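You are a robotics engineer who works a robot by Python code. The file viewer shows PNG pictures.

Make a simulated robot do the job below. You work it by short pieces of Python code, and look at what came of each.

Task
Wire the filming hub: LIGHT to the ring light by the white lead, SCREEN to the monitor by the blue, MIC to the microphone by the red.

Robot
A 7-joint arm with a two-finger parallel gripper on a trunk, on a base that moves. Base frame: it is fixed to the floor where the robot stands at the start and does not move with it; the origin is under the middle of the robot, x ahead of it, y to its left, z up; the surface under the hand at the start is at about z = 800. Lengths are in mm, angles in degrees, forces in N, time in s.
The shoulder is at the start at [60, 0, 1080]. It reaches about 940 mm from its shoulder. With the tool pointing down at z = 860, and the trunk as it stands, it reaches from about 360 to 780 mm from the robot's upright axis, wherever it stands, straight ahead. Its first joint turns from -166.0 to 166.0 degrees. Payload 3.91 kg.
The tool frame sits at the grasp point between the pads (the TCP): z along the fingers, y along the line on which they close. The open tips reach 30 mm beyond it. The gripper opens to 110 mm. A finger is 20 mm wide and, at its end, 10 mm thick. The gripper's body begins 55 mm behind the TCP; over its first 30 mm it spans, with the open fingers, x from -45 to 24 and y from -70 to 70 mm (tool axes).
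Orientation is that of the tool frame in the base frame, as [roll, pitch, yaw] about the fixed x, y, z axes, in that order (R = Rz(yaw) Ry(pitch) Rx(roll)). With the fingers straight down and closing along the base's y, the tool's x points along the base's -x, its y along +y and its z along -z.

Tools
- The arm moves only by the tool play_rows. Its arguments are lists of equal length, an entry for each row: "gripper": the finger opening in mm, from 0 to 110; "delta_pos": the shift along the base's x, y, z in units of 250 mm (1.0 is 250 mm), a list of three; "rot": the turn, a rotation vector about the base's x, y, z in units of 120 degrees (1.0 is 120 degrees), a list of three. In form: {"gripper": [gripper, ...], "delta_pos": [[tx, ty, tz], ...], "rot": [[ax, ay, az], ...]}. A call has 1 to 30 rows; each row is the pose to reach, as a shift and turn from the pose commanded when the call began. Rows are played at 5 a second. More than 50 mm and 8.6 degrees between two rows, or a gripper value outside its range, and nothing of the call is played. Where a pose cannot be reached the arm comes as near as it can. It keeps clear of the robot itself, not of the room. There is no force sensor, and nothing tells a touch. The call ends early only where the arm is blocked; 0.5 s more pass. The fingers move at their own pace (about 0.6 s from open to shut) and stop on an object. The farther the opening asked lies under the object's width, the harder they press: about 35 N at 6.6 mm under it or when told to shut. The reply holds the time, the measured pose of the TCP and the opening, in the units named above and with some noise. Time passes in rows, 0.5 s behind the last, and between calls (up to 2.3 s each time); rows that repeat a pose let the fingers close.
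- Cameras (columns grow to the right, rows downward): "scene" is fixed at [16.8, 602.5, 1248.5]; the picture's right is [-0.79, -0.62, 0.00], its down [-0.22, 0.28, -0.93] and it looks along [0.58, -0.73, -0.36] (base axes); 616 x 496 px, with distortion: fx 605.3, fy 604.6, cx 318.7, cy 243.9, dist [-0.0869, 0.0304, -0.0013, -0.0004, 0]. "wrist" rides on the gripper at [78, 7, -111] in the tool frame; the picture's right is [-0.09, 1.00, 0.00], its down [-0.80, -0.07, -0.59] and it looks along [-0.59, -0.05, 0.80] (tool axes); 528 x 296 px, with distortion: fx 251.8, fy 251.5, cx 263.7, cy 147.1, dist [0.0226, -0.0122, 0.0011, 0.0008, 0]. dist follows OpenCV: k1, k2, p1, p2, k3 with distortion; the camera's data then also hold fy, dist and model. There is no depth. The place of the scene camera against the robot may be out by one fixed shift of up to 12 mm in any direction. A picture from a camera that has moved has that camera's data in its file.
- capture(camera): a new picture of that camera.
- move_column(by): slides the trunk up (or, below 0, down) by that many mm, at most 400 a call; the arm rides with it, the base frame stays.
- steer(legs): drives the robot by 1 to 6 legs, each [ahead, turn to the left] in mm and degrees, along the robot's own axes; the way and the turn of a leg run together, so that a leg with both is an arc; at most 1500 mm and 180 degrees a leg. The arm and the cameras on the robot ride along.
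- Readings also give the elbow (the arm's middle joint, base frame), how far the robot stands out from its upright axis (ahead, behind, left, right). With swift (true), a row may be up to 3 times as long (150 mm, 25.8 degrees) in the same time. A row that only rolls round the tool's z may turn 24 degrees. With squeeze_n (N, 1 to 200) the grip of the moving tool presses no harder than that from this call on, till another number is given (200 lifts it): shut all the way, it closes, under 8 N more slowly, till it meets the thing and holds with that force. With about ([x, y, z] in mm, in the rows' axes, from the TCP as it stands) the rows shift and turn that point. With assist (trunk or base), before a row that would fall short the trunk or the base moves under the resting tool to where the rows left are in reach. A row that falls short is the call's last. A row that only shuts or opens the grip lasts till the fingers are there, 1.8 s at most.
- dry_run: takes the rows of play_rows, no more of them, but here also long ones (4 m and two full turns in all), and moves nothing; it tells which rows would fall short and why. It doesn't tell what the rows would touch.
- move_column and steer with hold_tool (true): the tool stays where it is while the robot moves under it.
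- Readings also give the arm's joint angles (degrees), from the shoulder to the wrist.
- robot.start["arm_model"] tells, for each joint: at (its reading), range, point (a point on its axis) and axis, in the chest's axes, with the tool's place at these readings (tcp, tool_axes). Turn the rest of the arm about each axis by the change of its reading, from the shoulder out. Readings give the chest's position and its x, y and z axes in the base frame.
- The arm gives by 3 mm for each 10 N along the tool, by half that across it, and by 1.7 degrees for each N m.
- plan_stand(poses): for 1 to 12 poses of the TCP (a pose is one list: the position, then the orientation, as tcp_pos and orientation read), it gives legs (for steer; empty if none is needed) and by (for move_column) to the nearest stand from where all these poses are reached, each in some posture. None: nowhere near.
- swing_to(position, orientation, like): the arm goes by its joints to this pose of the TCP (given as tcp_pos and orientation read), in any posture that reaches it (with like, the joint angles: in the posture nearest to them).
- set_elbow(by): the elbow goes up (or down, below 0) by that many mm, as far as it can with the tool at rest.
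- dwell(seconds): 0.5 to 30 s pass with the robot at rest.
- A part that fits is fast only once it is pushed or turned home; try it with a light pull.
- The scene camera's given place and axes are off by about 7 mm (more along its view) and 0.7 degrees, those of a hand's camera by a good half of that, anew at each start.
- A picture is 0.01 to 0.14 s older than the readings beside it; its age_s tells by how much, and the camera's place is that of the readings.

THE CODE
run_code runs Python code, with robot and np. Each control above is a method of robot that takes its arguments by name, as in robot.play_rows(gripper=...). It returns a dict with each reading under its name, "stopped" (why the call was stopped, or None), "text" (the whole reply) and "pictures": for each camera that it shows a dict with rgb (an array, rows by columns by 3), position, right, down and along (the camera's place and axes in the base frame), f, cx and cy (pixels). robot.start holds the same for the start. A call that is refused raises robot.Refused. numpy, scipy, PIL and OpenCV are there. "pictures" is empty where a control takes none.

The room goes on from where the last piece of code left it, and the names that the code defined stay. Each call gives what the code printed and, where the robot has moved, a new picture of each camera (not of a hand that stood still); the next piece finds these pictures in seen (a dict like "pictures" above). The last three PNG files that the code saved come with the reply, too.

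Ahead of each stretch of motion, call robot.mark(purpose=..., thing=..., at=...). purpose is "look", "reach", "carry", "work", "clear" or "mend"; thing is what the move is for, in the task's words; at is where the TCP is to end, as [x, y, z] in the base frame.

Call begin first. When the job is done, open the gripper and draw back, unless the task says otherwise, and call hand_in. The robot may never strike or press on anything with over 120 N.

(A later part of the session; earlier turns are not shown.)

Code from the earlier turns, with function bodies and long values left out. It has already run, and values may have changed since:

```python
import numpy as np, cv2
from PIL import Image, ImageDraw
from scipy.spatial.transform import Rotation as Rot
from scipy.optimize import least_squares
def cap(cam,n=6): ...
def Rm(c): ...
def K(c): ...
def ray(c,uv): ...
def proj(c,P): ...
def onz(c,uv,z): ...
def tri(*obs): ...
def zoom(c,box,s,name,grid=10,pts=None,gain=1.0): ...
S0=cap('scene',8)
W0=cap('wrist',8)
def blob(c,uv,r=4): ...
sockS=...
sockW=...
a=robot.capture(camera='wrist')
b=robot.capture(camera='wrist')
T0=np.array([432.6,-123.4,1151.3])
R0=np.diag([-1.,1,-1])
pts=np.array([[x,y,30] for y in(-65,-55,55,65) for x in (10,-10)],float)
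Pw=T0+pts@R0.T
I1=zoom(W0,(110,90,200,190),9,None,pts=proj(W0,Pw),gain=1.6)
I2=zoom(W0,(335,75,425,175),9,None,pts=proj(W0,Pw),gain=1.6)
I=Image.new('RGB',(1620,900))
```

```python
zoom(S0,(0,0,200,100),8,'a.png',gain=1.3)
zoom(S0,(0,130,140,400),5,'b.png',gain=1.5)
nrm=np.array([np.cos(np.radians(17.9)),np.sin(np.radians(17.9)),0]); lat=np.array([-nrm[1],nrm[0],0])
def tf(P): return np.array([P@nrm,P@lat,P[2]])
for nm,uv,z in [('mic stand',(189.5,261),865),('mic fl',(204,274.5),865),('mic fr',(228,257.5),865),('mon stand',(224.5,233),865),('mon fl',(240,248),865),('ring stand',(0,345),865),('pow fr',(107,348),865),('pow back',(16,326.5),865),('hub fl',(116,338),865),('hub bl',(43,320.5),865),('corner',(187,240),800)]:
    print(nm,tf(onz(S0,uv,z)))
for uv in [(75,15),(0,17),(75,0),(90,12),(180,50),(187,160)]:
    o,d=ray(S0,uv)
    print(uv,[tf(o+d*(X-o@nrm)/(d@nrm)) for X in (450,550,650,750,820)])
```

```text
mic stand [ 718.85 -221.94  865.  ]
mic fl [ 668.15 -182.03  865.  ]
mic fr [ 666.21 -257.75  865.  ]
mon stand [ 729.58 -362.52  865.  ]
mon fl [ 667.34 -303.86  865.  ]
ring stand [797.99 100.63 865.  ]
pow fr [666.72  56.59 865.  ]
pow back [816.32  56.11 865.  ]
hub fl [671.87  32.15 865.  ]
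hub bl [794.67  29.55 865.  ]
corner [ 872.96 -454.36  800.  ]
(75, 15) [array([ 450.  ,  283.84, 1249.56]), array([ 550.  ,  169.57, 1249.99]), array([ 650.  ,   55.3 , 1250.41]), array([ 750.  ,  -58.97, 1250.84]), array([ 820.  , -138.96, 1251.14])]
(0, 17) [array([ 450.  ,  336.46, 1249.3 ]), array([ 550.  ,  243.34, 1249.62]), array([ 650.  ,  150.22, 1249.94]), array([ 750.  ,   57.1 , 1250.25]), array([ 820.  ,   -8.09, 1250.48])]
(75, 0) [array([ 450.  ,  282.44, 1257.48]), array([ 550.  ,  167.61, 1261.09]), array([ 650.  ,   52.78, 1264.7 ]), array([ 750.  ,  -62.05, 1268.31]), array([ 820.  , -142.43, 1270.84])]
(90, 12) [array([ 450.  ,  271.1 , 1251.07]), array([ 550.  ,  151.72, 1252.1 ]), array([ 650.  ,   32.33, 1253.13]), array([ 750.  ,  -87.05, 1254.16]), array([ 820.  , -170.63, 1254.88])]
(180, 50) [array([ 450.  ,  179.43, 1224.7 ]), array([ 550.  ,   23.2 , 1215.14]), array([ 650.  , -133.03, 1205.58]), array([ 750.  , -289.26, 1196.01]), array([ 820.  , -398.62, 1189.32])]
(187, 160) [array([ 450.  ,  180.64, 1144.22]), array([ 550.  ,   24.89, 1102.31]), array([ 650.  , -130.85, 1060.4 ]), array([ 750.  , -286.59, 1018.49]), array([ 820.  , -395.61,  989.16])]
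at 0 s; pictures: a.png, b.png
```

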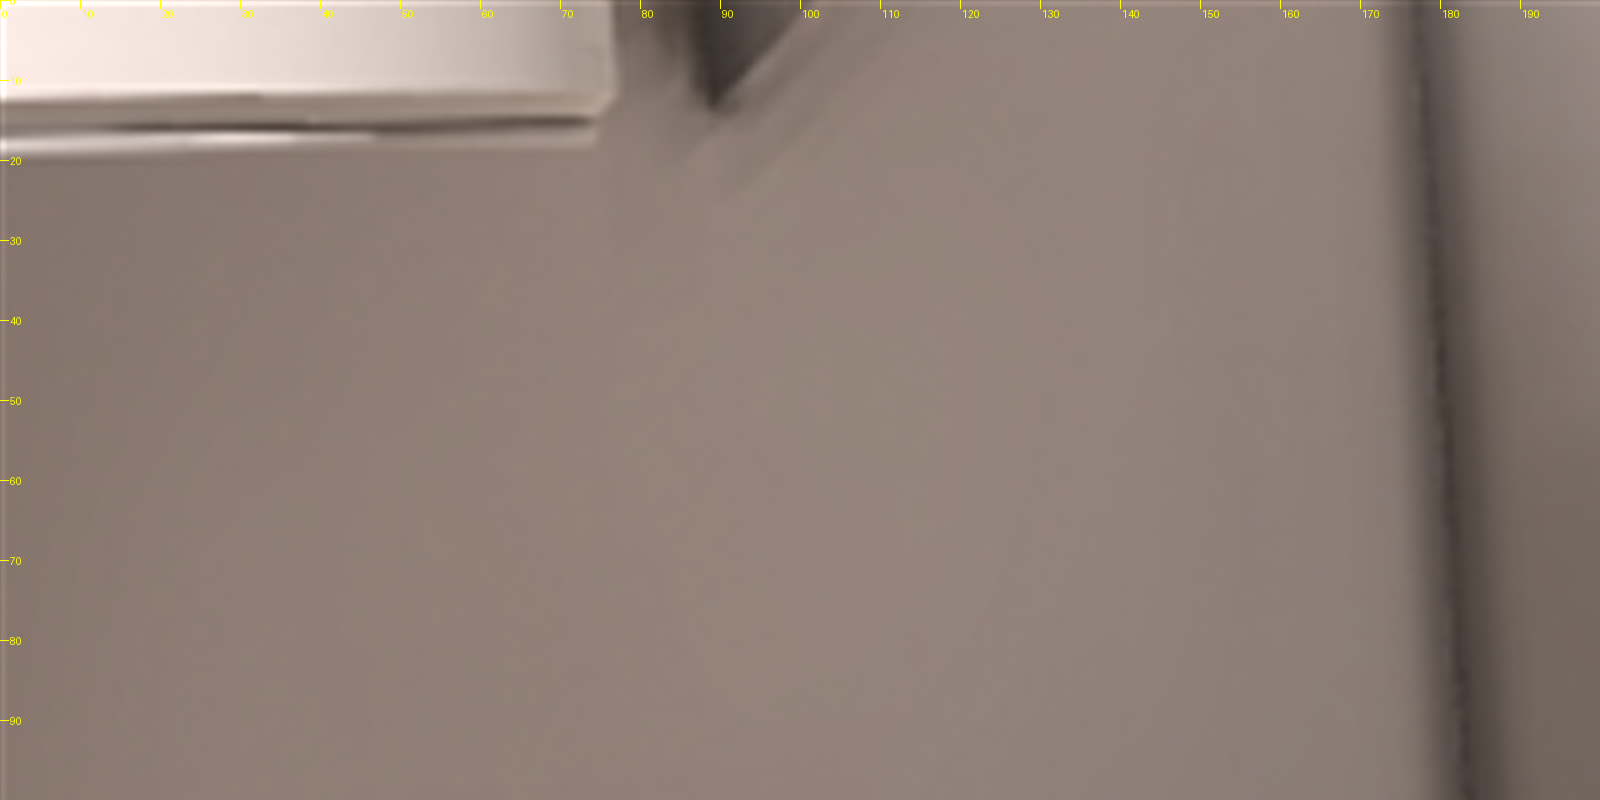

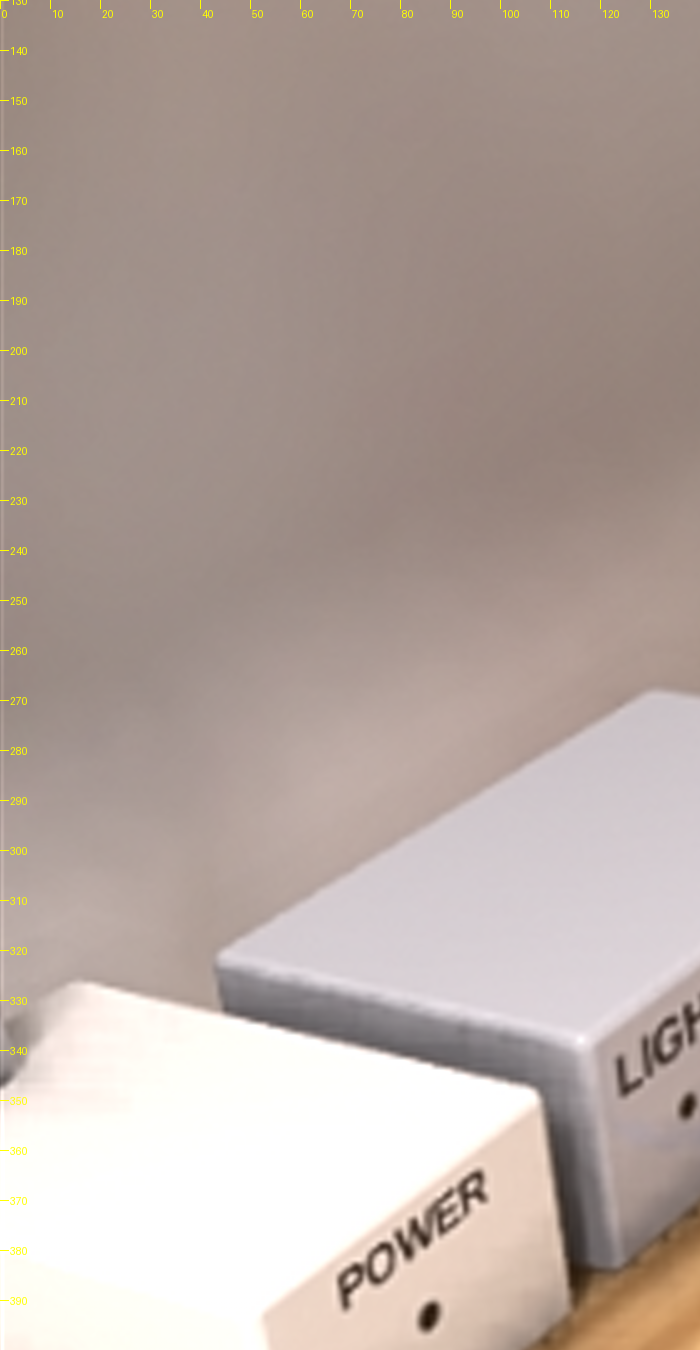

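```python
from scipy.spatial.transform import Slerp
from scipy.interpolate import CubicSpline, PchipInterpolator
def RT(yaw,tilt=15,roll=0):
    # yaw: heading of the plug; tilt: fingers lean forward; roll: about the plug's axis
    return (Rot.from_euler('z',yaw,degrees=True)*Rot.from_euler('x',roll,degrees=True)*Rot.from_euler('y',-tilt,degrees=True)).as_matrix()@R0
CMD={'p':T0.copy(),'R':R0.copy(),'g':110.}
LOG=[]
def rows_from(poses):
    dp=[((p-CMD['p'])/250).tolist() for p,R,g in poses]
    ro=[(Rot.from_matrix(R@CMD['R'].T).as_rotvec(degrees=True)/120).tolist() for p,R,g in poses]
    return dict(gripper=[float(g) for p,R,g in poses],delta_pos=dp,rot=ro)
def path(wps,v=36,w=6.5,nmin=2,g=None,gspan=(0,1)):
    # smooth path through waypoints [(p,R)], eased at both ends
    P=[CMD['p']]+[np.array(x[0],float) for x in wps]; Rs=[CMD['R']]+[x[1] for x in wps]
    rv=np.array([Rot.from_matrix(R@Rs[0].T).as_rotvec(degrees=True) for R in Rs]); P=np.array(P)
    seg=[max(np.linalg.norm(P[i+1]-P[i])/v,np.linalg.norm(rv[i+1]-rv[i])/w,1e-3) for i in range(len(P)-1)]
    s=np.r_[0,np.cumsum(seg)]
    fP=PchipInterpolator(s,P); fR=PchipInterpolator(s,rv)
    ss=np.linspace(0,s[-1],400); cost=np.r_[0,np.cumsum(np.maximum(np.linalg.norm(np.diff(fP(ss),axis=0),axis=1)/v,np.linalg.norm(np.diff(fR(ss),axis=0),axis=1)/w)+1e-9)]
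    n=max(nmin,int(np.ceil(cost[-1]*1.25)))
    t=np.linspace(0,1,401); vel=np.minimum(1,np.minimum(t,1-t)/0.2+0.02); e=np.r_[0,np.cumsum((vel[1:]+vel[:-1])/2)]; e/=e[-1]
    out=[]; g0=CMD['g']; g=g0 if g is None else g
    for i in range(1,n+1):
        si=np.interp(np.interp(i/n,t,e)*cost[-1],cost,ss)
        f=np.clip((i/n-gspan[0])/(gspan[1]-gspan[0]),0,1)
        out.append((fP(si),Rot.from_rotvec(fR(si),degrees=True).as_matrix()@Rs[0],g0+(g-g0)*f))
    return out
def play(poses,**kw):
    r=robot.play_rows(**rows_from(poses),**kw)
    CMD['p'],CMD['R'],CMD['g']=np.array(poses[-1][0],float),poses[-1][1],poses[-1][2]
    Rr=Rot.from_euler('xyz',r['orientation'],degrees=True).as_matrix()
    print('rows',len(poses),'stopped',r['stopped'],'cmd',CMD['p'],'meas-cmd',np.array(r['tcp_pos'])-CMD['p'],'rot',Rot.from_matrix(Rr@CMD['R'].T).as_rotvec(degrees=True),'grip',r['gripper_width'],'q',r['joint angles'],'elbow',r['elbow'],'chest',r['chest position'])
    LOG.append((dict(CMD),{k:v for k,v in r.items() if k!='pictures'}))
    return r
def dry(poses):
    print(robot.dry_run(**rows_from(poses))['text'])
Wc=dict(W0); Wc['position']=W0['position']+Rm(W0)[:,1]*4.5
tip=onz(Wc,(256.2,118.3),806); rear=onz(Wc,(273,109.3),806); print(tip,rear,np.degrees(np.arctan2(*(tip-rear)[[1,0]])))
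ctr=onz(Wc,(265,114),806); print(ctr)
Rg=RT(-62,15); pre=ctr-Rg[:,2]*(26+95)
ps=path([(pre,Rg)],g=32); print(pre); dry(ps)
```

```text
[ 618.75 -153.8   806.  ] [ 600.82 -117.41  806.  ] -63.76318831171061
[ 610.21 -134.6   806.  ]
[ 595.51 -106.95  922.88]
every row is in reach
at 0 s; pictures: scene, wrist
```

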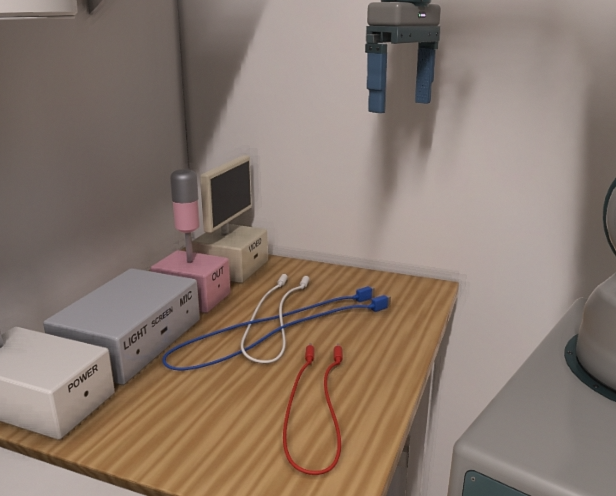

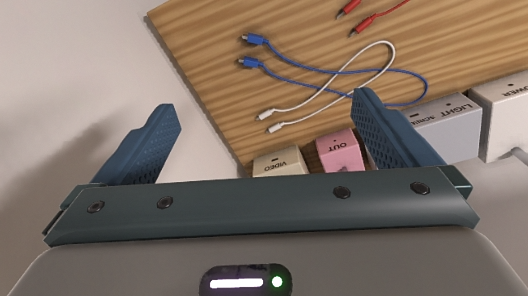

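```python
robot.mark(purpose='reach',thing='white lead, first plug',at=[610,-135,833])
r=play(ps)
S1=cap('scene',8);W1=cap('wrist',8)
print(r['text'])
np.set_printoptions(precision=4)
print(CMD['R'].T@(W1['position']-CMD['p']), (CMD['R'].T@Rm(W1)).T)
np.set_printoptions(precision=2)
zoom(W1,(0,0,528,200),3,'a.png',grid=20)
```

```text
rows 13 stopped None cmd [ 595.51 -106.95  922.88] meas-cmd [ 0.59 -0.25 -0.68] rot [-0.18  0.12  0.25] grip 32.0 q [-4.3, 37.6, -14.6, 102.7, -6.9, 32.2, 60.7] elbow [320.8, 12.2, 1358.0] chest [0.8, -0.0, 1080.1]
clock: 3.1
tcp_pos: [596.1, -107.2, 922.2]
orientation: [-179.8, 15.1, 118.3]
gripper_width: 32.0
joint angles: [-4.3, 37.6, -14.6, 102.7, -6.9, 32.2, 60.7]
elbow: [320.8, 12.2, 1358.0]
joints allow a turn about the tool's z of: [170.0, -280.0]
trunk travel left (down, up): [-525.0, 85.0]
robot x, y, heading: [1.9, 1.3, -0.2]
stands out: [649.0, 253.0, 258.0, 258.0]
chest position: [0.8, -0.0, 1080.1]
chest axes: [[1.0, 0.0, 0.0], [0.0, 1.0, 0.0001], [0.0, -0.0001, 1.0]]
[  80.7714    4.832  -110.7002] [[-0.085   0.9964  0.0016]
 [-0.7997 -0.0672 -0.5967]
 [-0.5944 -0.052   0.8025]]
at 3 s; pictures: scene, wrist, a.png
```

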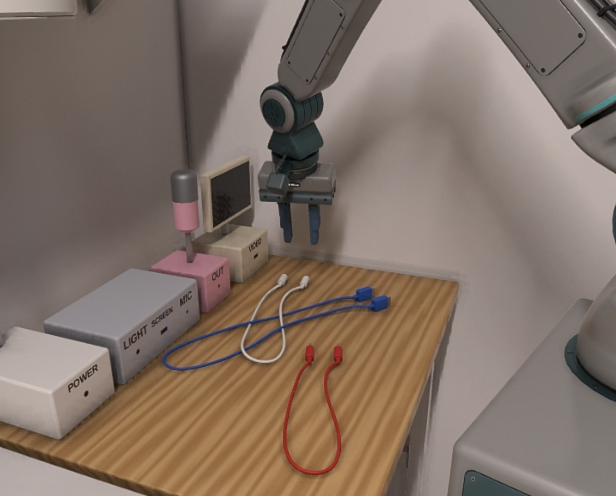

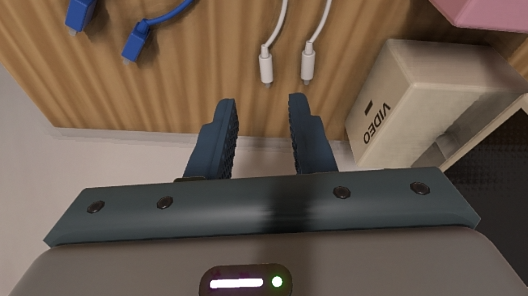

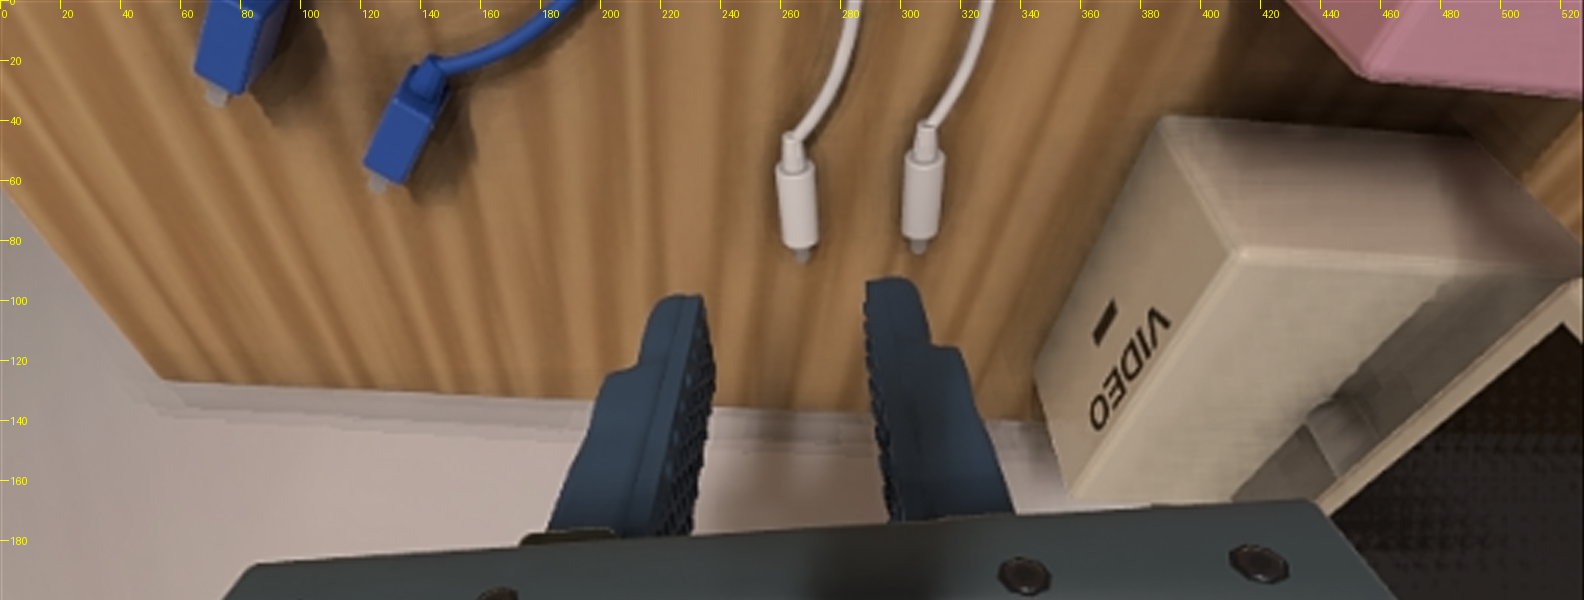

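```python
Rr=Rot.from_euler('xyz',r['orientation'],degrees=True).as_matrix()
np.set_printoptions(precision=4)
print(Rr.T@(W1['position']-r['tcp_pos']), (Rr.T@Rm(W1)).T)
np.set_printoptions(precision=2)
zoom(W1,(205,30,335,140),11,'a.png',gain=1.3)
I1=zoom(W1,(55,0,165,80),9,None,gain=1.3);I2=zoom(W1,(335,25,445,175),7,None,gain=1.3)
I=Image.new('RGB',(1760,1050));I.paste(I1,(0,0));I.paste(I2,(990,0));I.save('b.png')
zoom(S1,(230,160,350,295),10,'c.png',gain=1.5)
```

```text
[  80.8549    4.6005 -111.6336] [[-0.09    0.9959 -0.0003]
 [-0.8003 -0.0725 -0.5951]
 [-0.5927 -0.0533  0.8036]]
at 3 s; pictures: a.png, b.png, c.png
```

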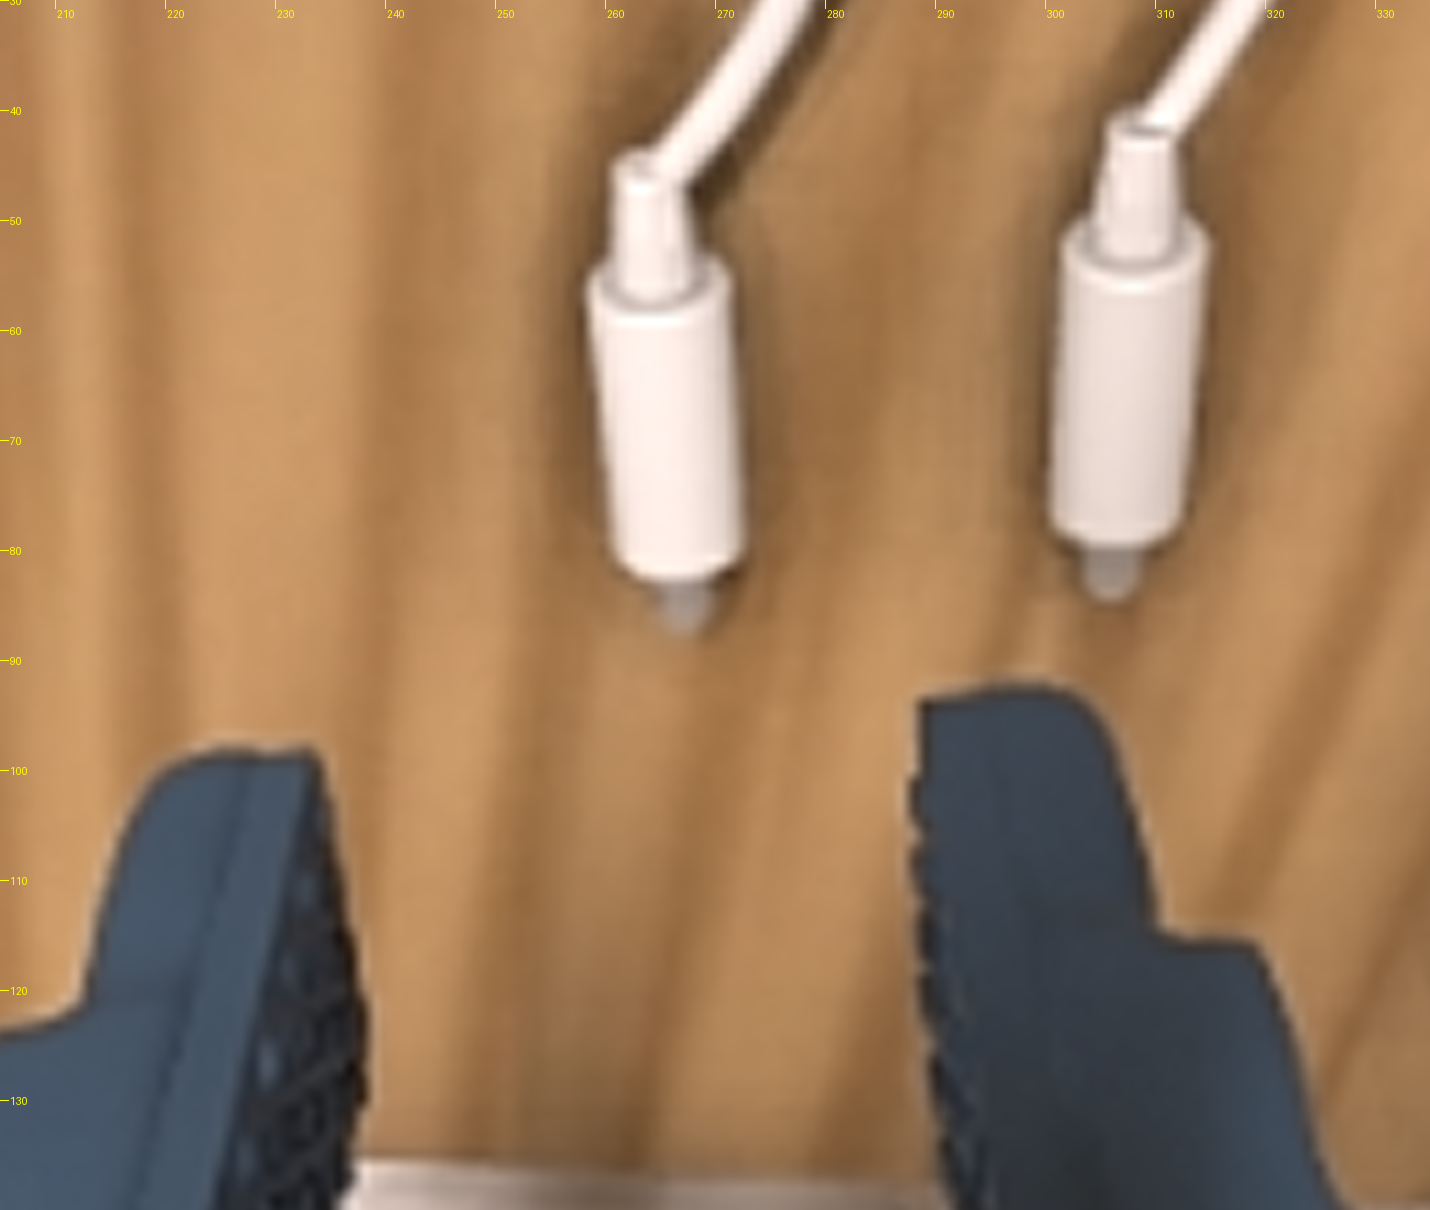

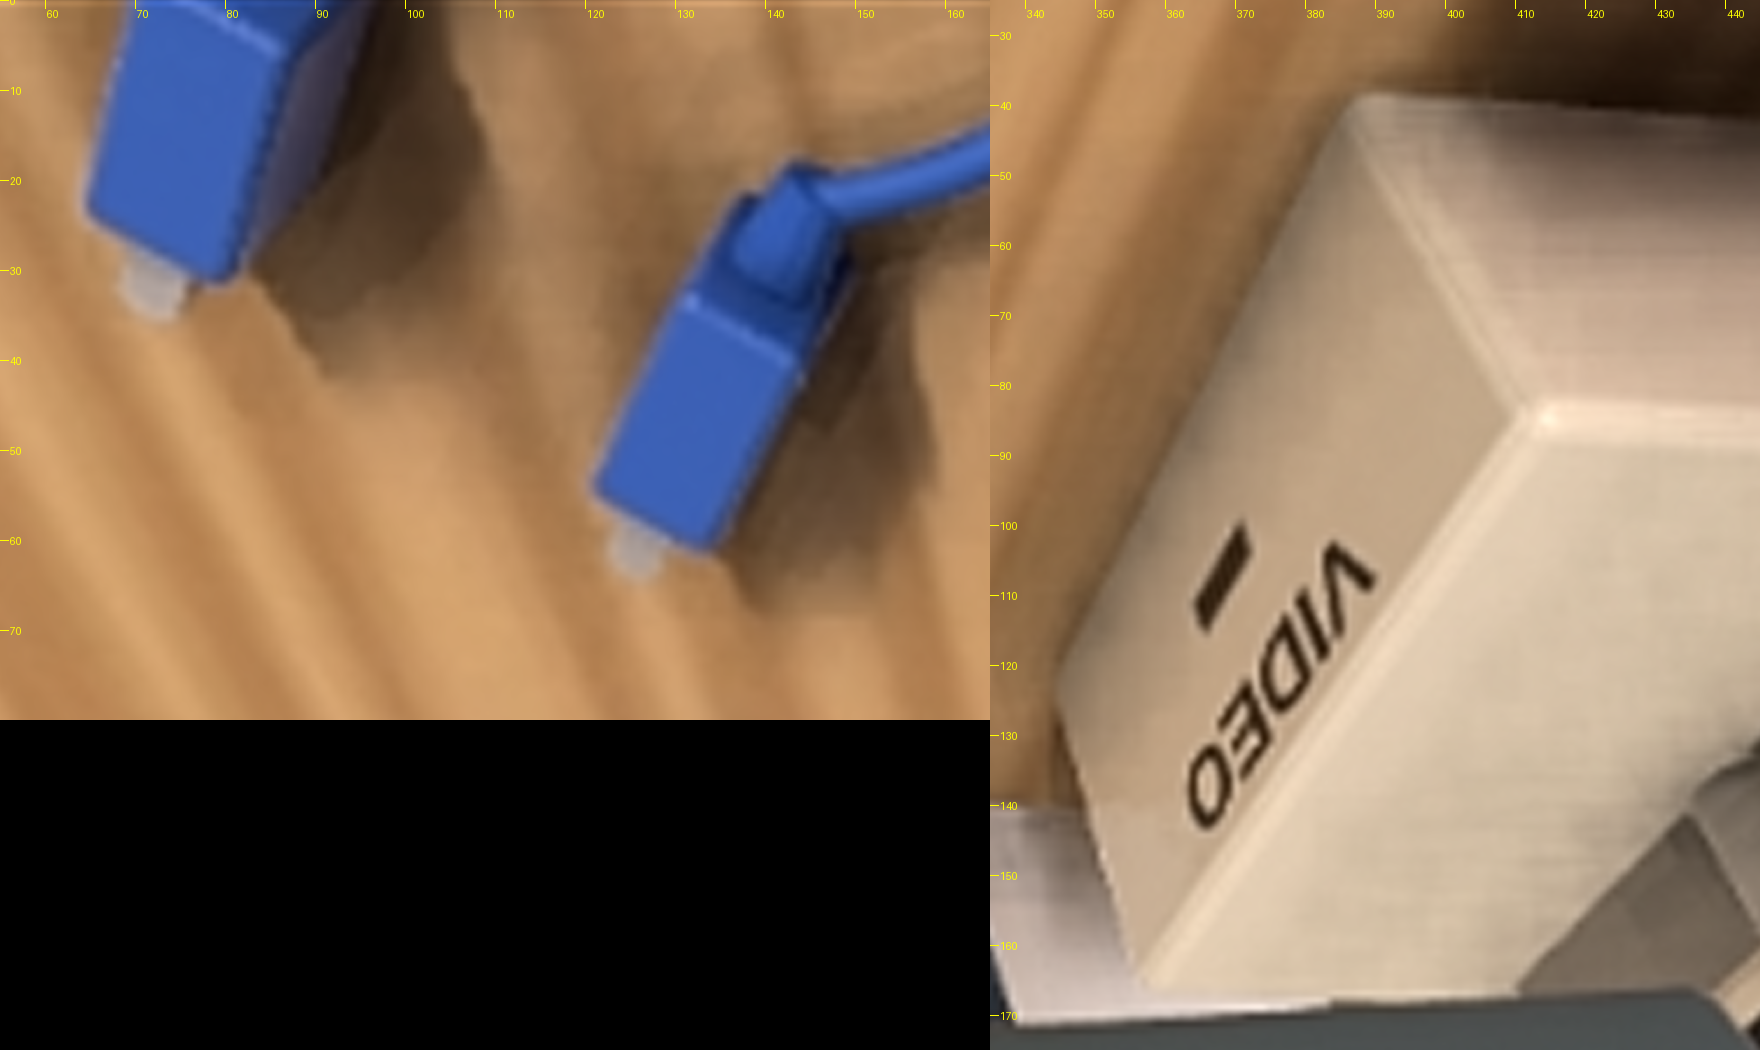

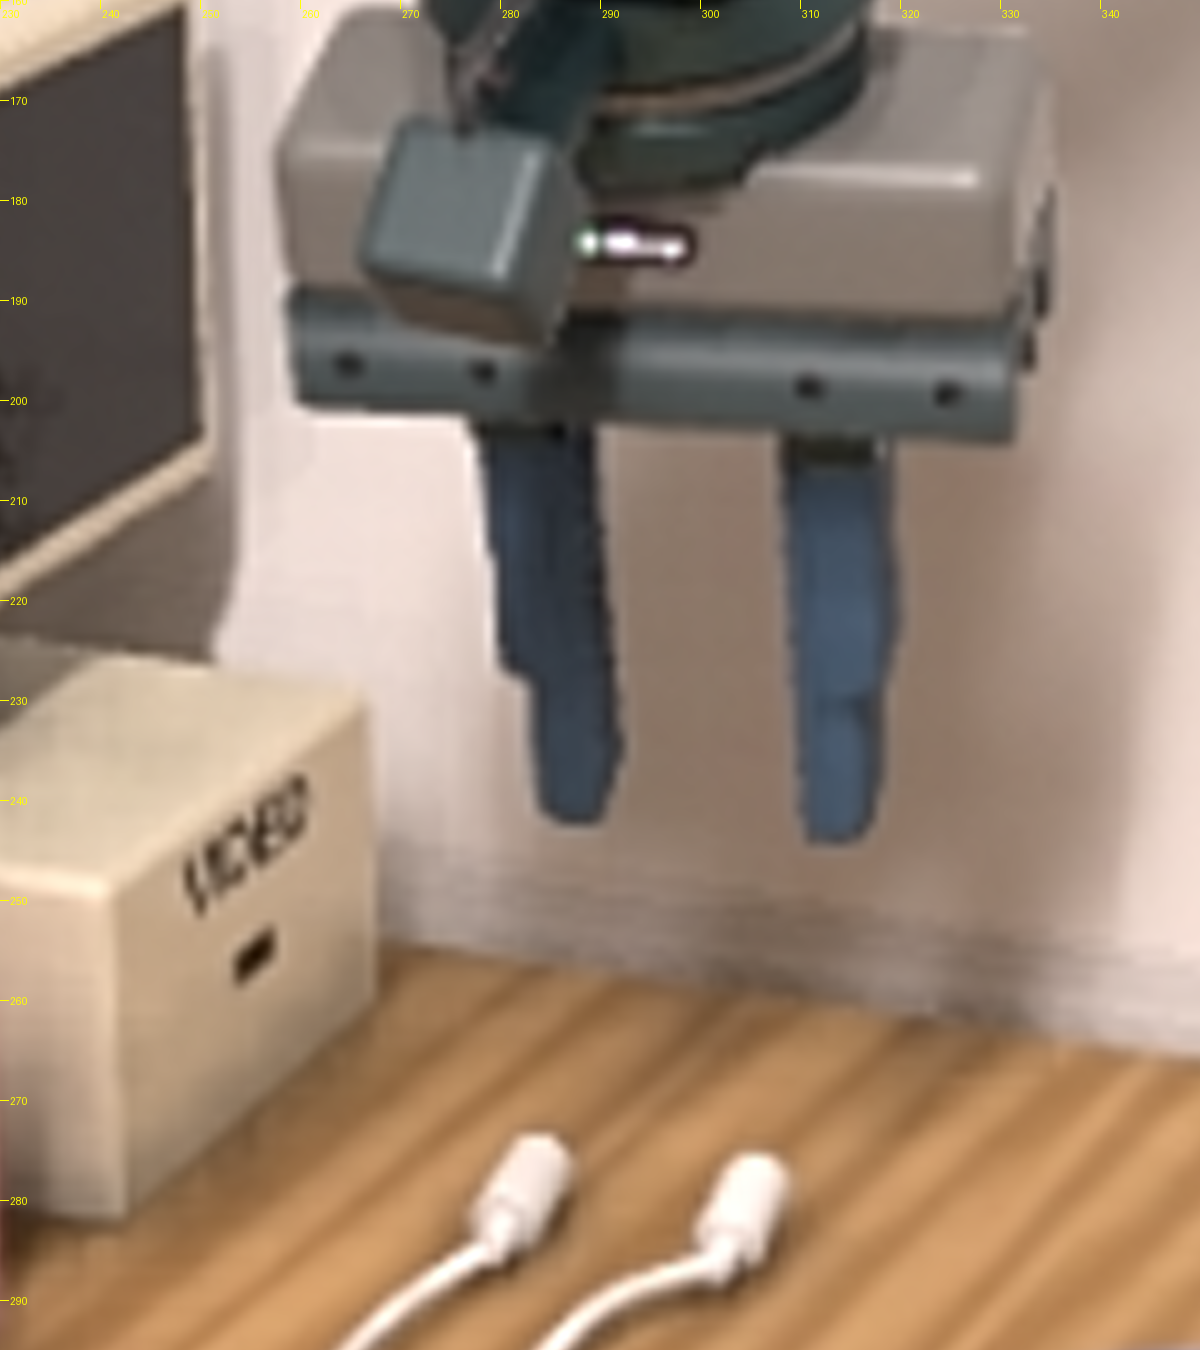

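```python
VIEWS={}  # name -> dict(kind, tool pose prior)
def addview(name,r=None,p=None,R=None):
    if r is not None:
        Rr=Rot.from_euler('xyz',r['orientation'],degrees=True).as_matrix()
        p=(CMD['p']+np.array(r['tcp_pos']))/2; R=Rot.from_matrix([Rr,CMD['R']]).mean().as_matrix()
    VIEWS[name]=(np.array(p),R)
addview(0,p=(T0+np.array([432.2,-122.4,1150.5]))/2,R=R0); addview(1,r)
M0=Rot.from_matrix([R0.T@Rm(W0),Rr.T@Rm(W1)]).mean().as_matrix(); m0=np.array([79.,6.5,-111.3])
OB=[]  # (cam, view, point, uv, sigma)
def ob(cam,view,pt,uv,s=0.5): OB.append((cam,view,pt,np.array(uv,float),s))
for k in sockS: ob('S',None,k,sockS[k],0.3)
for k in sockW: ob('W',0,k,sockW[k],0.3)
ob('W',1,'VIDEO',(368.2,107.4),0.3)
for nm,s,w0,w1 in [('W1c',(303.9,280.4),(265,114),(265.7,67.6)),('W2c',(282.1,278.8),(274.4,127.6),(307.3,64.3)),('tc',(458,283),(147.5,13.5),(54,126.5)),('B2c',(363.7,293.7),(250.5,61.6),(135.3,41.5))]:
    sg=0.5 if nm[0]=='W' else 0.9
    ob('S',None,nm,s,sg);ob('W',0,nm,w0,sg);ob('W',1,nm,w1,sg)
for k,a,b in [('B1c',(379.5,303),(254.5,38.5)),('R2c',(309.3,352),(363.5,24.5)),('x1',(281.5,326.5),(337.5,72.3)),('x3',(250,322),(346,94.5)),('x4',(242.5,350.3),(385,69.3))]:
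    ob('S',None,k,a,0.8);ob('W',0,k,b,0.8)
ob('S',None,'monbl',(242.2,281.9),0.7);ob('W',1,'monbl',(387.3,38),0.8);ob('W',0,'monbl',(296.3,144.2),0.7)
ob('S',None,'monbr',(267.6,260),0.7);ob('W',1,'monbr',(344,124),1.0)
ob('S',None,'montl',(240.2,248.6),0.7);ob('W',1,'montl',(414.5,85),0.8)
# tool points: ('f',x,side,opening) finger tip inner corners; ('s',i) screws
for pt,uv,s in [(('f',1,-1,110),(172.3,103.3),.6),(('f',-1,-1,110),(181,129),1),(('f',1,1,110),(353.7,87.7),.6),(('f',-1,1,110),(349.6,116),1),(('f',1,-1,32),(233.8,97.8),.6),(('f',1,1,32),(288.5,93.5),.6),(('f',-1,-1,32),(238.6,124),2)]: ob('W',0,pt,uv,s)
for v,pt,uv,s in [(0,('f',1,1,110),(384.5,112.2),.6),(0,('f',-1,-1,110),(414.8,102),.6),(1,('f',1,1,32),(290,242.4),.6),(1,('f',1,-1,32),(310.5,244.2),.6)]: ob('S',v,pt,uv,s)
for i,uv in enumerate([(95.6,206.7),(165,202.3),(341.7,192.2),(420.3,188.2)]): ob('W',0,('s',i),uv,0.7)
for i,uv in enumerate([(436,33.6),(428.9,33.9),(409.6,34.7),(401.2,35)]): ob('S',0,('s',i),uv,0.5)
for i,uv in enumerate([(324.7,199.2),(310.8,198.6),(278.3,197.1),(264.8,196.3)]): ob('S',1,('s',i),uv,0.3)
HEI={'tc':(0,1),'monbl':(0,.7),'monbr':(0,1),'W1c':(5.5,.5),'W2c':(5.5,.5),'B2c':(10,1),'B1c':(10,1),'R2c':(6,1),'x1':(4.5,1.5),'x3':(4.5,1.5),'x4':(4.5,1.5)}
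def pj(c,pos,R,P):
    X=(np.atleast_2d(P)-pos)@R; x=X[:,0]/X[:,2];y=X[:,1]/X[:,2];k1,k2,p1,p2,_=c['dist'];r2=x*x+y*y;f=1+k1*r2+k2*r2*r2
    return np.c_[c['f']*(x*f+2*p1*x*y+p2*(r2+2*x*x))+c['cx'],c['fy']*(y*f+p1*(r2+2*y*y)+2*p2*x*y)+c['cy']]
def rv(v): return cv2.Rodrigues(np.radians(np.array(v,float)))[0]
PTS={}; CAL={}; RS0=Rm(S0)
EXTRA=[]
def BA(verbose=True):
    names=sorted({o[2] for o in OB if isinstance(o[2],str)}); vs=list(VIEWS)
    x0=[np.zeros(12),[24,-67,25,46,10,30,800,0]]+[np.zeros(6) for v in vs]
    for n in names:
        if n not in PTS:
            o=[o for o in OB if o[2]==n][0]
            PTS[n]=onz(S0,o[3],825) if o[0]=='S' and o[1] is None else (np.array([0,0,25.]) if n.startswith('t:') else onz(wcam(o[1]),o[3],825))
        x0.append(PTS[n])
    x0=np.concatenate(x0)
    def unpack(x):
        d=dict(m=m0+x[0:3],M=rv(x[3:6])@M0,sp=S0['position']+x[6:9],sR=rv(x[9:12])@RS0,g=x[12:20],V={},P={})
        for i,v in enumerate(vs):
            e=x[20+6*i:26+6*i]; d['V'][v]=(VIEWS[v][0]+e[:3],rv(e[3:])@VIEWS[v][1])
        k=20+6*len(vs)
        for i,n in enumerate(names): d['P'][n]=x[k+3*i:k+3*i+3]
        return d
    def res(x,det=False):
        d=unpack(x); g=d['g']; out=[]; dd=[]
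        for cam,v,pt,uv,s in OB:
            if isinstance(pt,str) and not pt.startswith('t:'): P=d['P'][pt]
            else:
                if isinstance(pt,str): t=d['P'][pt]
                elif pt[0]=='f': t=np.array([pt[1]*g[4],pt[2]*(pt[3]/2+g[7]),g[5]])
                else: t=np.array([g[0],[-g[3],-g[2],g[2],g[3]][pt[1]],g[1]])
                P=d['V'][v][0]+d['V'][v][1]@t
            if cam=='S': e=pj(S0,d['sp'],d['sR'],P)[0]-uv
            else:
                p,R=d['V'][v]; e=pj(W0,p+R@d['m'],R@d['M'],P)[0]-uv
            out.append(e/s); dd.append((cam,v,pt,e))
        if det: return dd
        out+= [x[0:3]/3,x[3:6]/0.4,x[6:9]/9,x[9:12]/0.6,[(g[4]-10)/.5,(g[5]-30)/.4,(g[6]-800)/5,g[7]/.4]]
        for i in range(len(vs)): out.append(x[20+6*i:26+6*i]/np.array([.5,.5,.5,.12,.12,.12]))
        out.append([(d['P'][n][2]-g[6]-h)/s for n,(h,s) in HEI.items() if n in d['P']])
        for f in EXTRA: out.append(np.atleast_1d(f(d)))
        return np.concatenate(out)
    so=least_squares(res,x0,loss='soft_l1',f_scale=2,x_scale='jac'); d=unpack(so.x); CAL.update(d); PTS.update(d['P'])
    C=np.sqrt(np.diag(np.linalg.pinv(so.jac.T@so.jac)))
    print('cost',so.cost,'mount',d['m'],so.x[3:6],'+-',C[:6],'scene',so.x[6:12],'g',d['g'],'+-',C[12:20])
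    if verbose:
        k=20+6*len(vs)
        for i,n in enumerate(names): print(n,d['P'][n],C[k+3*i:k+3*i+3])
        for i,v in enumerate(vs): print('view',v,so.x[20+6*i:26+6*i])
    print('big',[(a,b,c,e) for a,b,c,e in res(so.x,True) if np.abs(e).max()>1.0])
def mk(c,pos,R):
    q=dict(c); q['position']=pos; q['right'],q['down'],q['along']=R.T; return q
def scam(img=None): return mk(img or S0,CAL['sp'],CAL['sR'])
def wcam(v,img=None):
    p,R=v if isinstance(v,tuple) else CAL['V'].get(v,VIEWS[v]); return mk(img or W0,p+R@CAL['m'],R@CAL['M'])
EXTRA.append(lambda d:[(d['P']['MIC']-d['P']['LIGHT']-2*(d['P']['SCREEN']-d['P']['LIGHT']))[i]/0.5 for i in range(3)])
BA()
```

```text
cost 18.4259360484277 mount [  76.93    8.74 -112.21] [ 0.43 -0.51  0.22] +- [0.6  0.25 0.74 0.09 0.16 0.14] scene [ -3.01 -11.5   -8.8   -0.05   0.24  -0.04] g [ 23.36 -63.99  25.01  45.75   9.71  29.97 801.01   0.65] +- [0.48 0.67 0.18 0.27 0.23 0.39 1.12 0.22]
B1c [ 463.87 -142.76  810.69] [1.22 1.43 1.37]
B2c [ 502.71 -154.69  810.57] [0.84 1.1  1.3 ]
LIGHT [608.95 206.19 831.84] [1.41 1.23 1.25]
MIC [645.57  92.26 831.87] [1.52 1.22 1.28]
OUT [674.8    1.78 831.76] [1.29 1.01 1.21]
POWER [578.36 301.4  831.89] [1.58 1.46 1.36]
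R2c [460.4   37.82 807.34] [1.24 1.31 1.32]
SCREEN [627.27 149.23 831.86] [1.32 1.11 1.17]
VIDEO [ 716.03 -126.51  832.08] [1.42 1.13 1.42]
W1c [ 614.14 -138.77  806.71] [0.87 0.95 1.19]
W2c [ 648.59 -121.15  806.6 ] [1.   0.95 1.19]
monbl [701.75 -75.09 801.35] [1.42 1.02 1.3 ]
monbr [ 735.77 -179.31  800.99] [2.17 2.06 1.47]
montl [702.23 -75.7  864.61] [2.25 1.37 2.09]
tc [ 412.7  -315.04  799.79] [1.14 1.6  1.39]
x1 [539.61   3.79 805.17] [1.53 1.42 1.49]
x3 [585.5   23.45 805.44] [1.63 1.42 1.49]
x4 [539.19  87.73 805.16] [1.6  1.41 1.47]
view 0 [ 0.17 -0.13  0.18 -0.04 -0.   -0.03]
view 1 [-0.16  0.17 -0.16 -0.04  0.03 -0.02]
big [('S', None, 'tc', array([-0.86, -1.55]))]
at 3 s; pictures: none, as the robot has not moved
```

```python
c=wcam(1,W1); ZT=801.0
for pr in [[(264.7,55.3),(266.6,79),(267,86),(263.8,44.8)],[(308.1,51.8),(306.5,76.1),(306,82.8),(308.7,41)]]:
    Q=np.array([onz(c,u,ZT+5.6) for u in pr]); d=Q[1]-Q[0]; d2=Q[2]-Q[3]
    print(Q,np.linalg.norm(d),np.linalg.norm(Q[2]-Q[1]),np.linalg.norm(Q[3]-Q[0]),np.degrees(np.arctan2(d[1],d[0])),np.degrees(np.arctan2(d2[1],d2[0])))
print(np.linalg.norm(onz(c,(259.6,67),ZT+5.6)-onz(c,(272.0,66.5),ZT+5.6)))
def hd(yaw): return np.array([np.cos(np.radians(yaw)),np.sin(np.radians(yaw)),0])
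def grasp_pose(rear,yaw,ahead=3.0,clear=0.4,tilt=15):
    R=RT(yaw,tilt); corner=np.array([rear[0],rear[1],ZT+clear])+hd(yaw)*ahead
    return corner-R@np.array([9.8,0,30]),R
rear=onz(c,(264.7,55.3),ZT+5.6); d=onz(c,(267,86),ZT+5.6)-onz(c,(263.8,44.8),ZT+5.6); yw=np.degrees(np.arctan2(d[1],d[0]))
pg,Rg=grasp_pose(rear,yw); print(pg,yw)
robot.mark(purpose='reach',thing='white lead, first plug',at=pg.tolist())
r=play(path([(pg-Rg[:,2]*25,Rg),(pg,Rg)],v=22,g=26,gspan=(0,0.6)))
addview(2,r); S2=cap('scene',8);W2=cap('wrist',8)
zoom(W2,(195,50,335,170),10,'a.png',gain=1.3)
zoom(S2,(260,230,350,310),12,'b.png',gain=1.5)
```

```text
[[ 608.27 -127.48  806.6 ]
 [ 620.04 -150.36  806.6 ]
 [ 623.79 -158.    806.6 ]
 [ 603.61 -118.54  806.6 ]] 25.73075746941479 8.506076342646324 10.080633420250884 -62.77281116180391 -62.916115067610335
[[ 642.61 -109.75  806.6 ]
 [ 654.54 -132.68  806.6 ]
 [ 658.17 -139.79  806.6 ]
 [ 637.83 -100.79  806.6 ]] 25.852274155302037 7.981972048828304 10.148439990498494 -62.501839135405476 -62.453172381750804
11.59045901733347
[ 610.41 -131.67  832.91] -62.916115067610335
rows 6 stopped None cmd [ 610.41 -131.67  832.91] meas-cmd [-1.21  0.67 -0.01] rot [-0.   -0.22 -0.03] grip 26.1 q [-0.7, 49.3, -13.4, 98.6, -5.0, 24.2, 60.0] elbow [375.1, -4.7, 1301.0] chest [1.0, 0.1, 1080.1]
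at 5 s; pictures: scene, wrist, a.png, b.png
```

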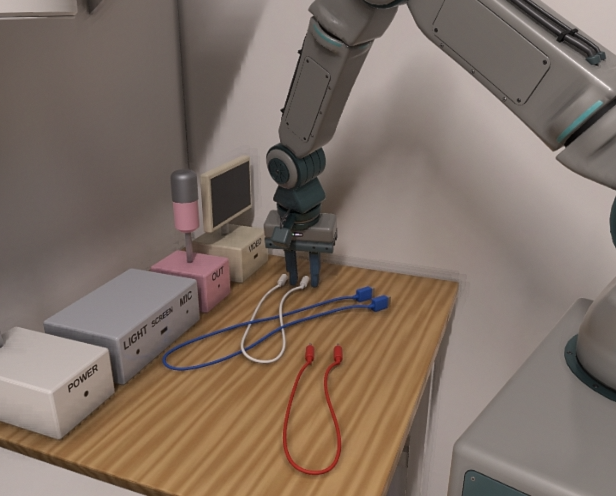

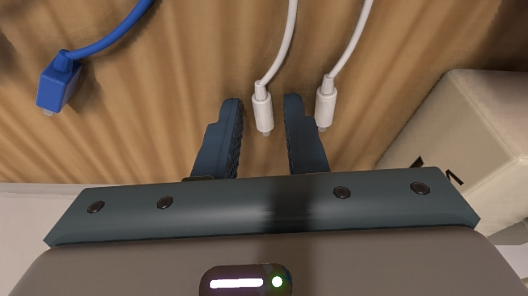

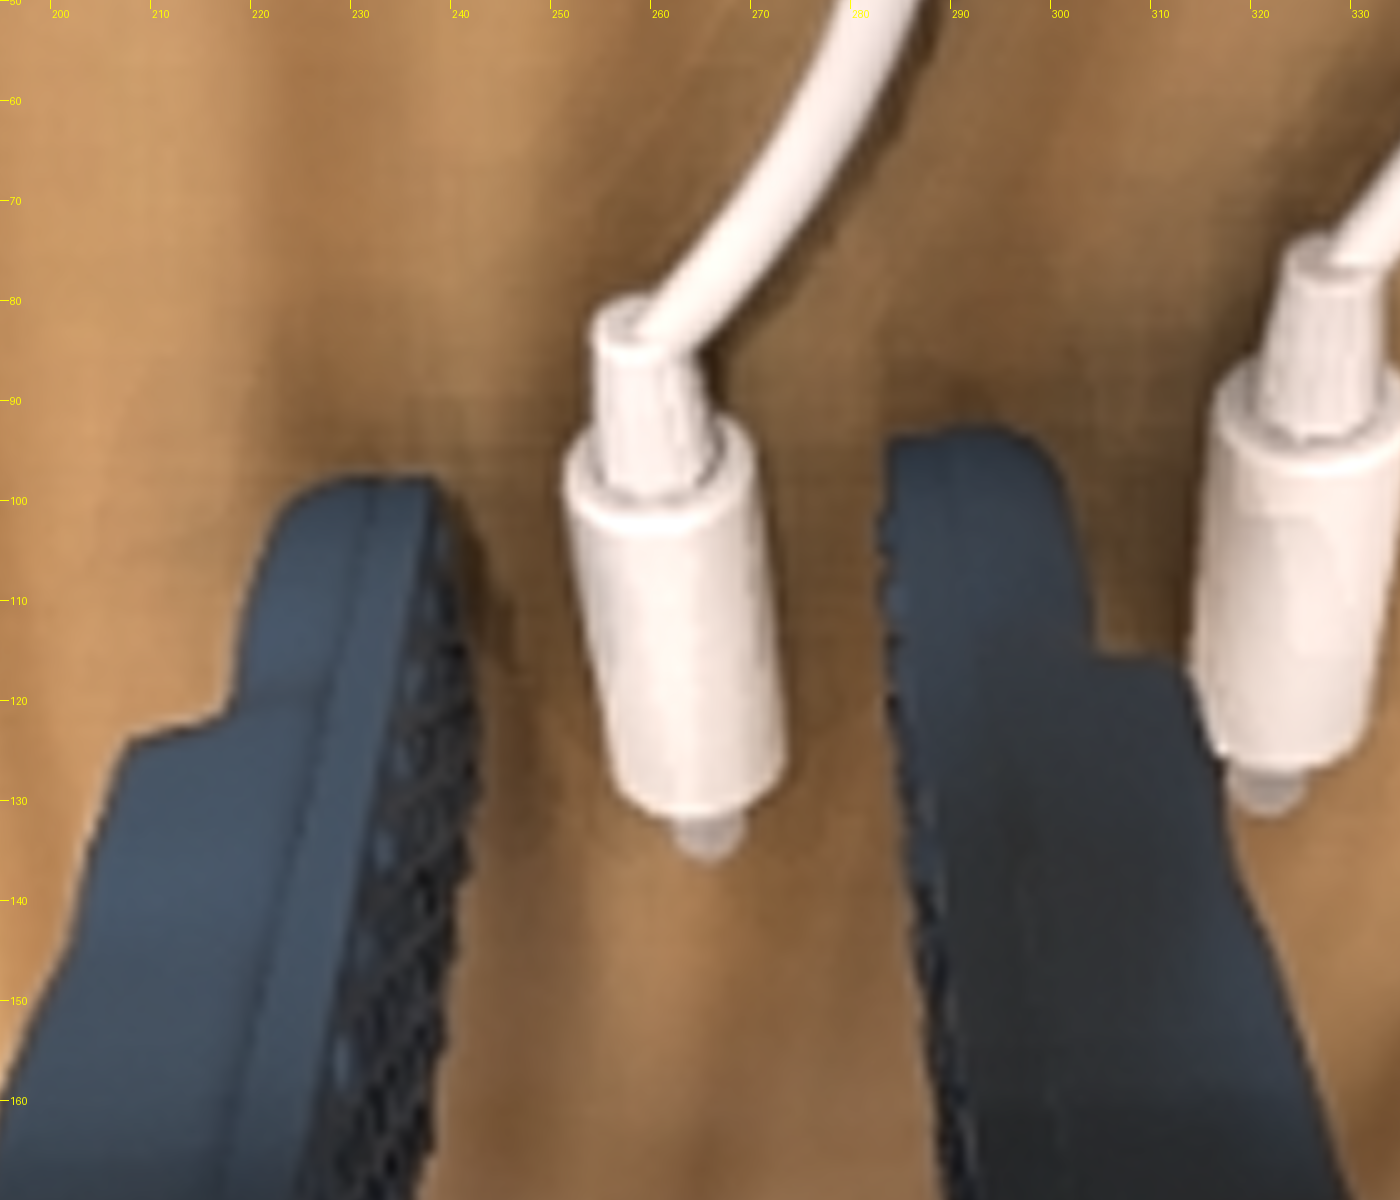

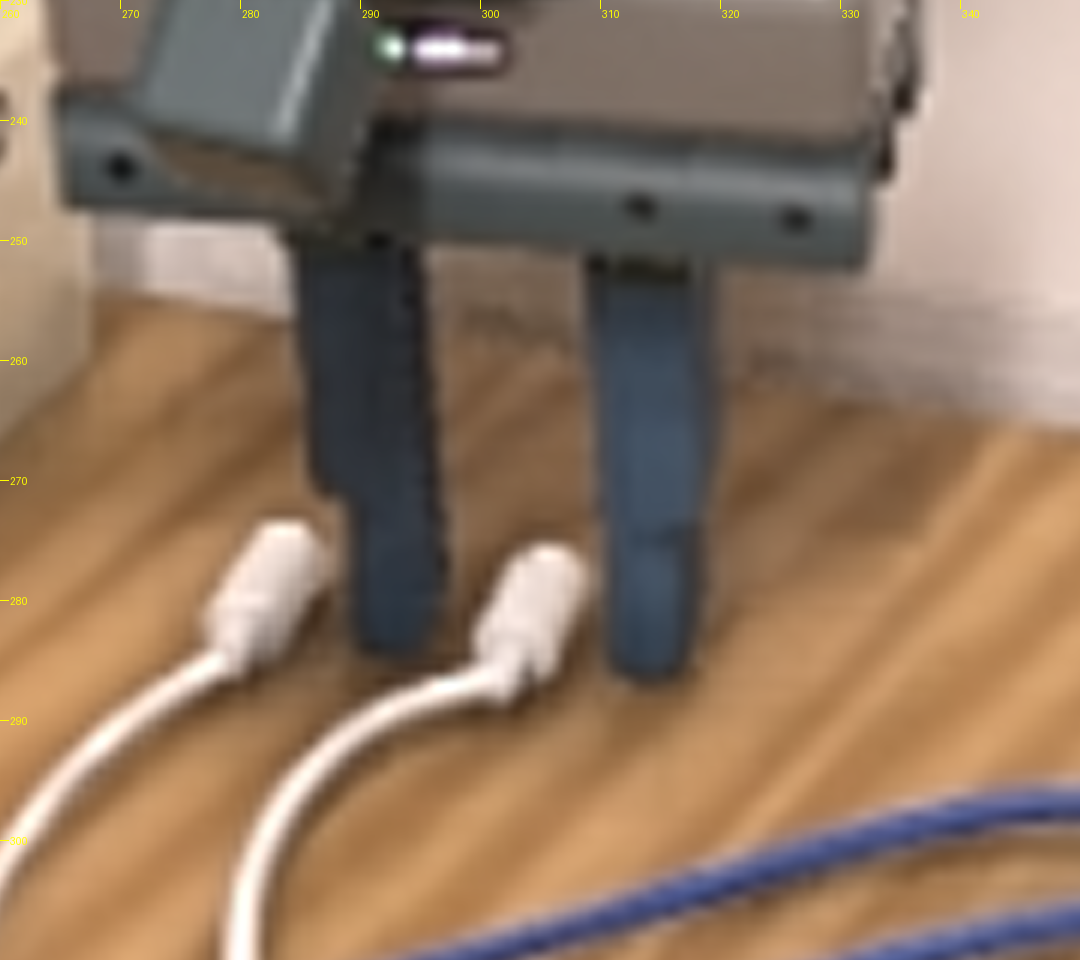

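```python
for i,uv in [(0,(326.3,248.2)),(1,(313.3,247.1)),(3,(270.1,243.9))]: ob('S',2,('s',i),blob(S2,uv,2),0.3)
ob('S',2,('f',1,1,26),(295.2,284.7),.7); ob('S',2,('f',1,-1,26),(310.9,286.8),.7)
ob('W',0,('f',1,-1,26),(238.4,97.5),.6); ob('W',0,('f',1,1,26),(283.7,93.7),.6)
ob('W',2,'W1c',(262.9,111.8),.5); ob('W',2,'W2c',(324.6,106.6),.6); ob('W',2,'monbl',(449.5,68.5),1.2)
for nm,a,b in [('W1r',(264.7,55.3),(260.8,97.1)),('W1f',(266.6,78.8),(264.8,125.4)),('W1t',(267,86),(265.8,133.4)),('W2f',(306.5,76.0),(323,120.8)),('W2t',(306,82.8),(321.6,128.7))]:
    ob('W',1,nm,a,.5);ob('W',2,nm,b,.5);HEI[nm]=(5.7,.4)
BA()
print(CAL['V'][2][0]+CAL['V'][2][1]@np.array([9.8,0,30]))
zoom(W2,(20,30,120,130),9,'a.png',gain=1.4)
```

```text
cost 23.345359025446065 mount [  76.88    8.72 -112.3 ] [ 0.42 -0.47  0.21] +- [0.55 0.24 0.68 0.08 0.14 0.13] scene [ -3.49 -11.74  -7.97  -0.03   0.3    0.01] g [ 23.32 -63.99  25.02  45.78   9.73  29.97 800.49   0.73] +- [0.44 0.63 0.16 0.21 0.22 0.39 0.93 0.18]
B1c [ 463.62 -142.73  810.3 ] [1.16 1.39 1.23]
B2c [ 502.34 -154.49  810.18] [0.75 1.05 1.16]
LIGHT [608.43 206.49 831.8 ] [1.28 1.06 1.13]
MIC [645.13  92.56 831.74] [1.4  1.12 1.16]
OUT [674.43   2.09 831.56] [1.14 0.93 1.06]
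POWER [577.77 301.69 831.91] [1.45 1.25 1.25]
R2c [460.02  37.97 807.03] [1.18 1.25 1.21]
SCREEN [626.79 149.53 831.78] [1.18 0.97 1.04]
VIDEO [ 715.69 -126.09  831.76] [1.22 1.03 1.24]
W1c [ 613.85 -138.4   806.17] [0.6  0.83 1.01]
W1f [ 619.67 -149.64  806.16] [0.64 0.94 1.01]
W1r [ 608.1  -127.37  806.23] [0.57 0.81 1.02]
W1t [ 623.46 -157.22  806.12] [0.66 1.   1.01]
W2c [ 648.21 -120.82  806.08] [0.78 0.81 1.02]
W2f [ 654.08 -132.06  806.16] [0.81 0.88 1.01]
W2t [ 657.58 -139.2   806.13] [0.84 0.93 1.01]
monbl [701.53 -74.85 800.84] [1.23 0.82 1.12]
monbr [ 735.5  -178.92  800.51] [2.01 1.98 1.33]
montl [701.86 -75.29 864.43] [2.16 1.31 2.02]
tc [ 412.35 -314.96  799.36] [1.04 1.52 1.24]
x1 [539.28   3.96 804.89] [1.46 1.36 1.37]
x3 [585.17  23.66 805.14] [1.55 1.36 1.38]
x4 [538.79  87.94 804.92] [1.53 1.34 1.35]
view 0 [ 0.15 -0.11  0.24 -0.03  0.02 -0.01]
view 1 [-0.38  0.38 -0.37  0.01  0.09 -0.02]
view 2 [ 0.22 -0.22  0.14 -0.06 -0.11 -0.02]
big [('S', None, 'tc', array([-0.81, -1.33]))]
[ 609.37 -130.07  801.53]
at 5 s; pictures: a.png
```

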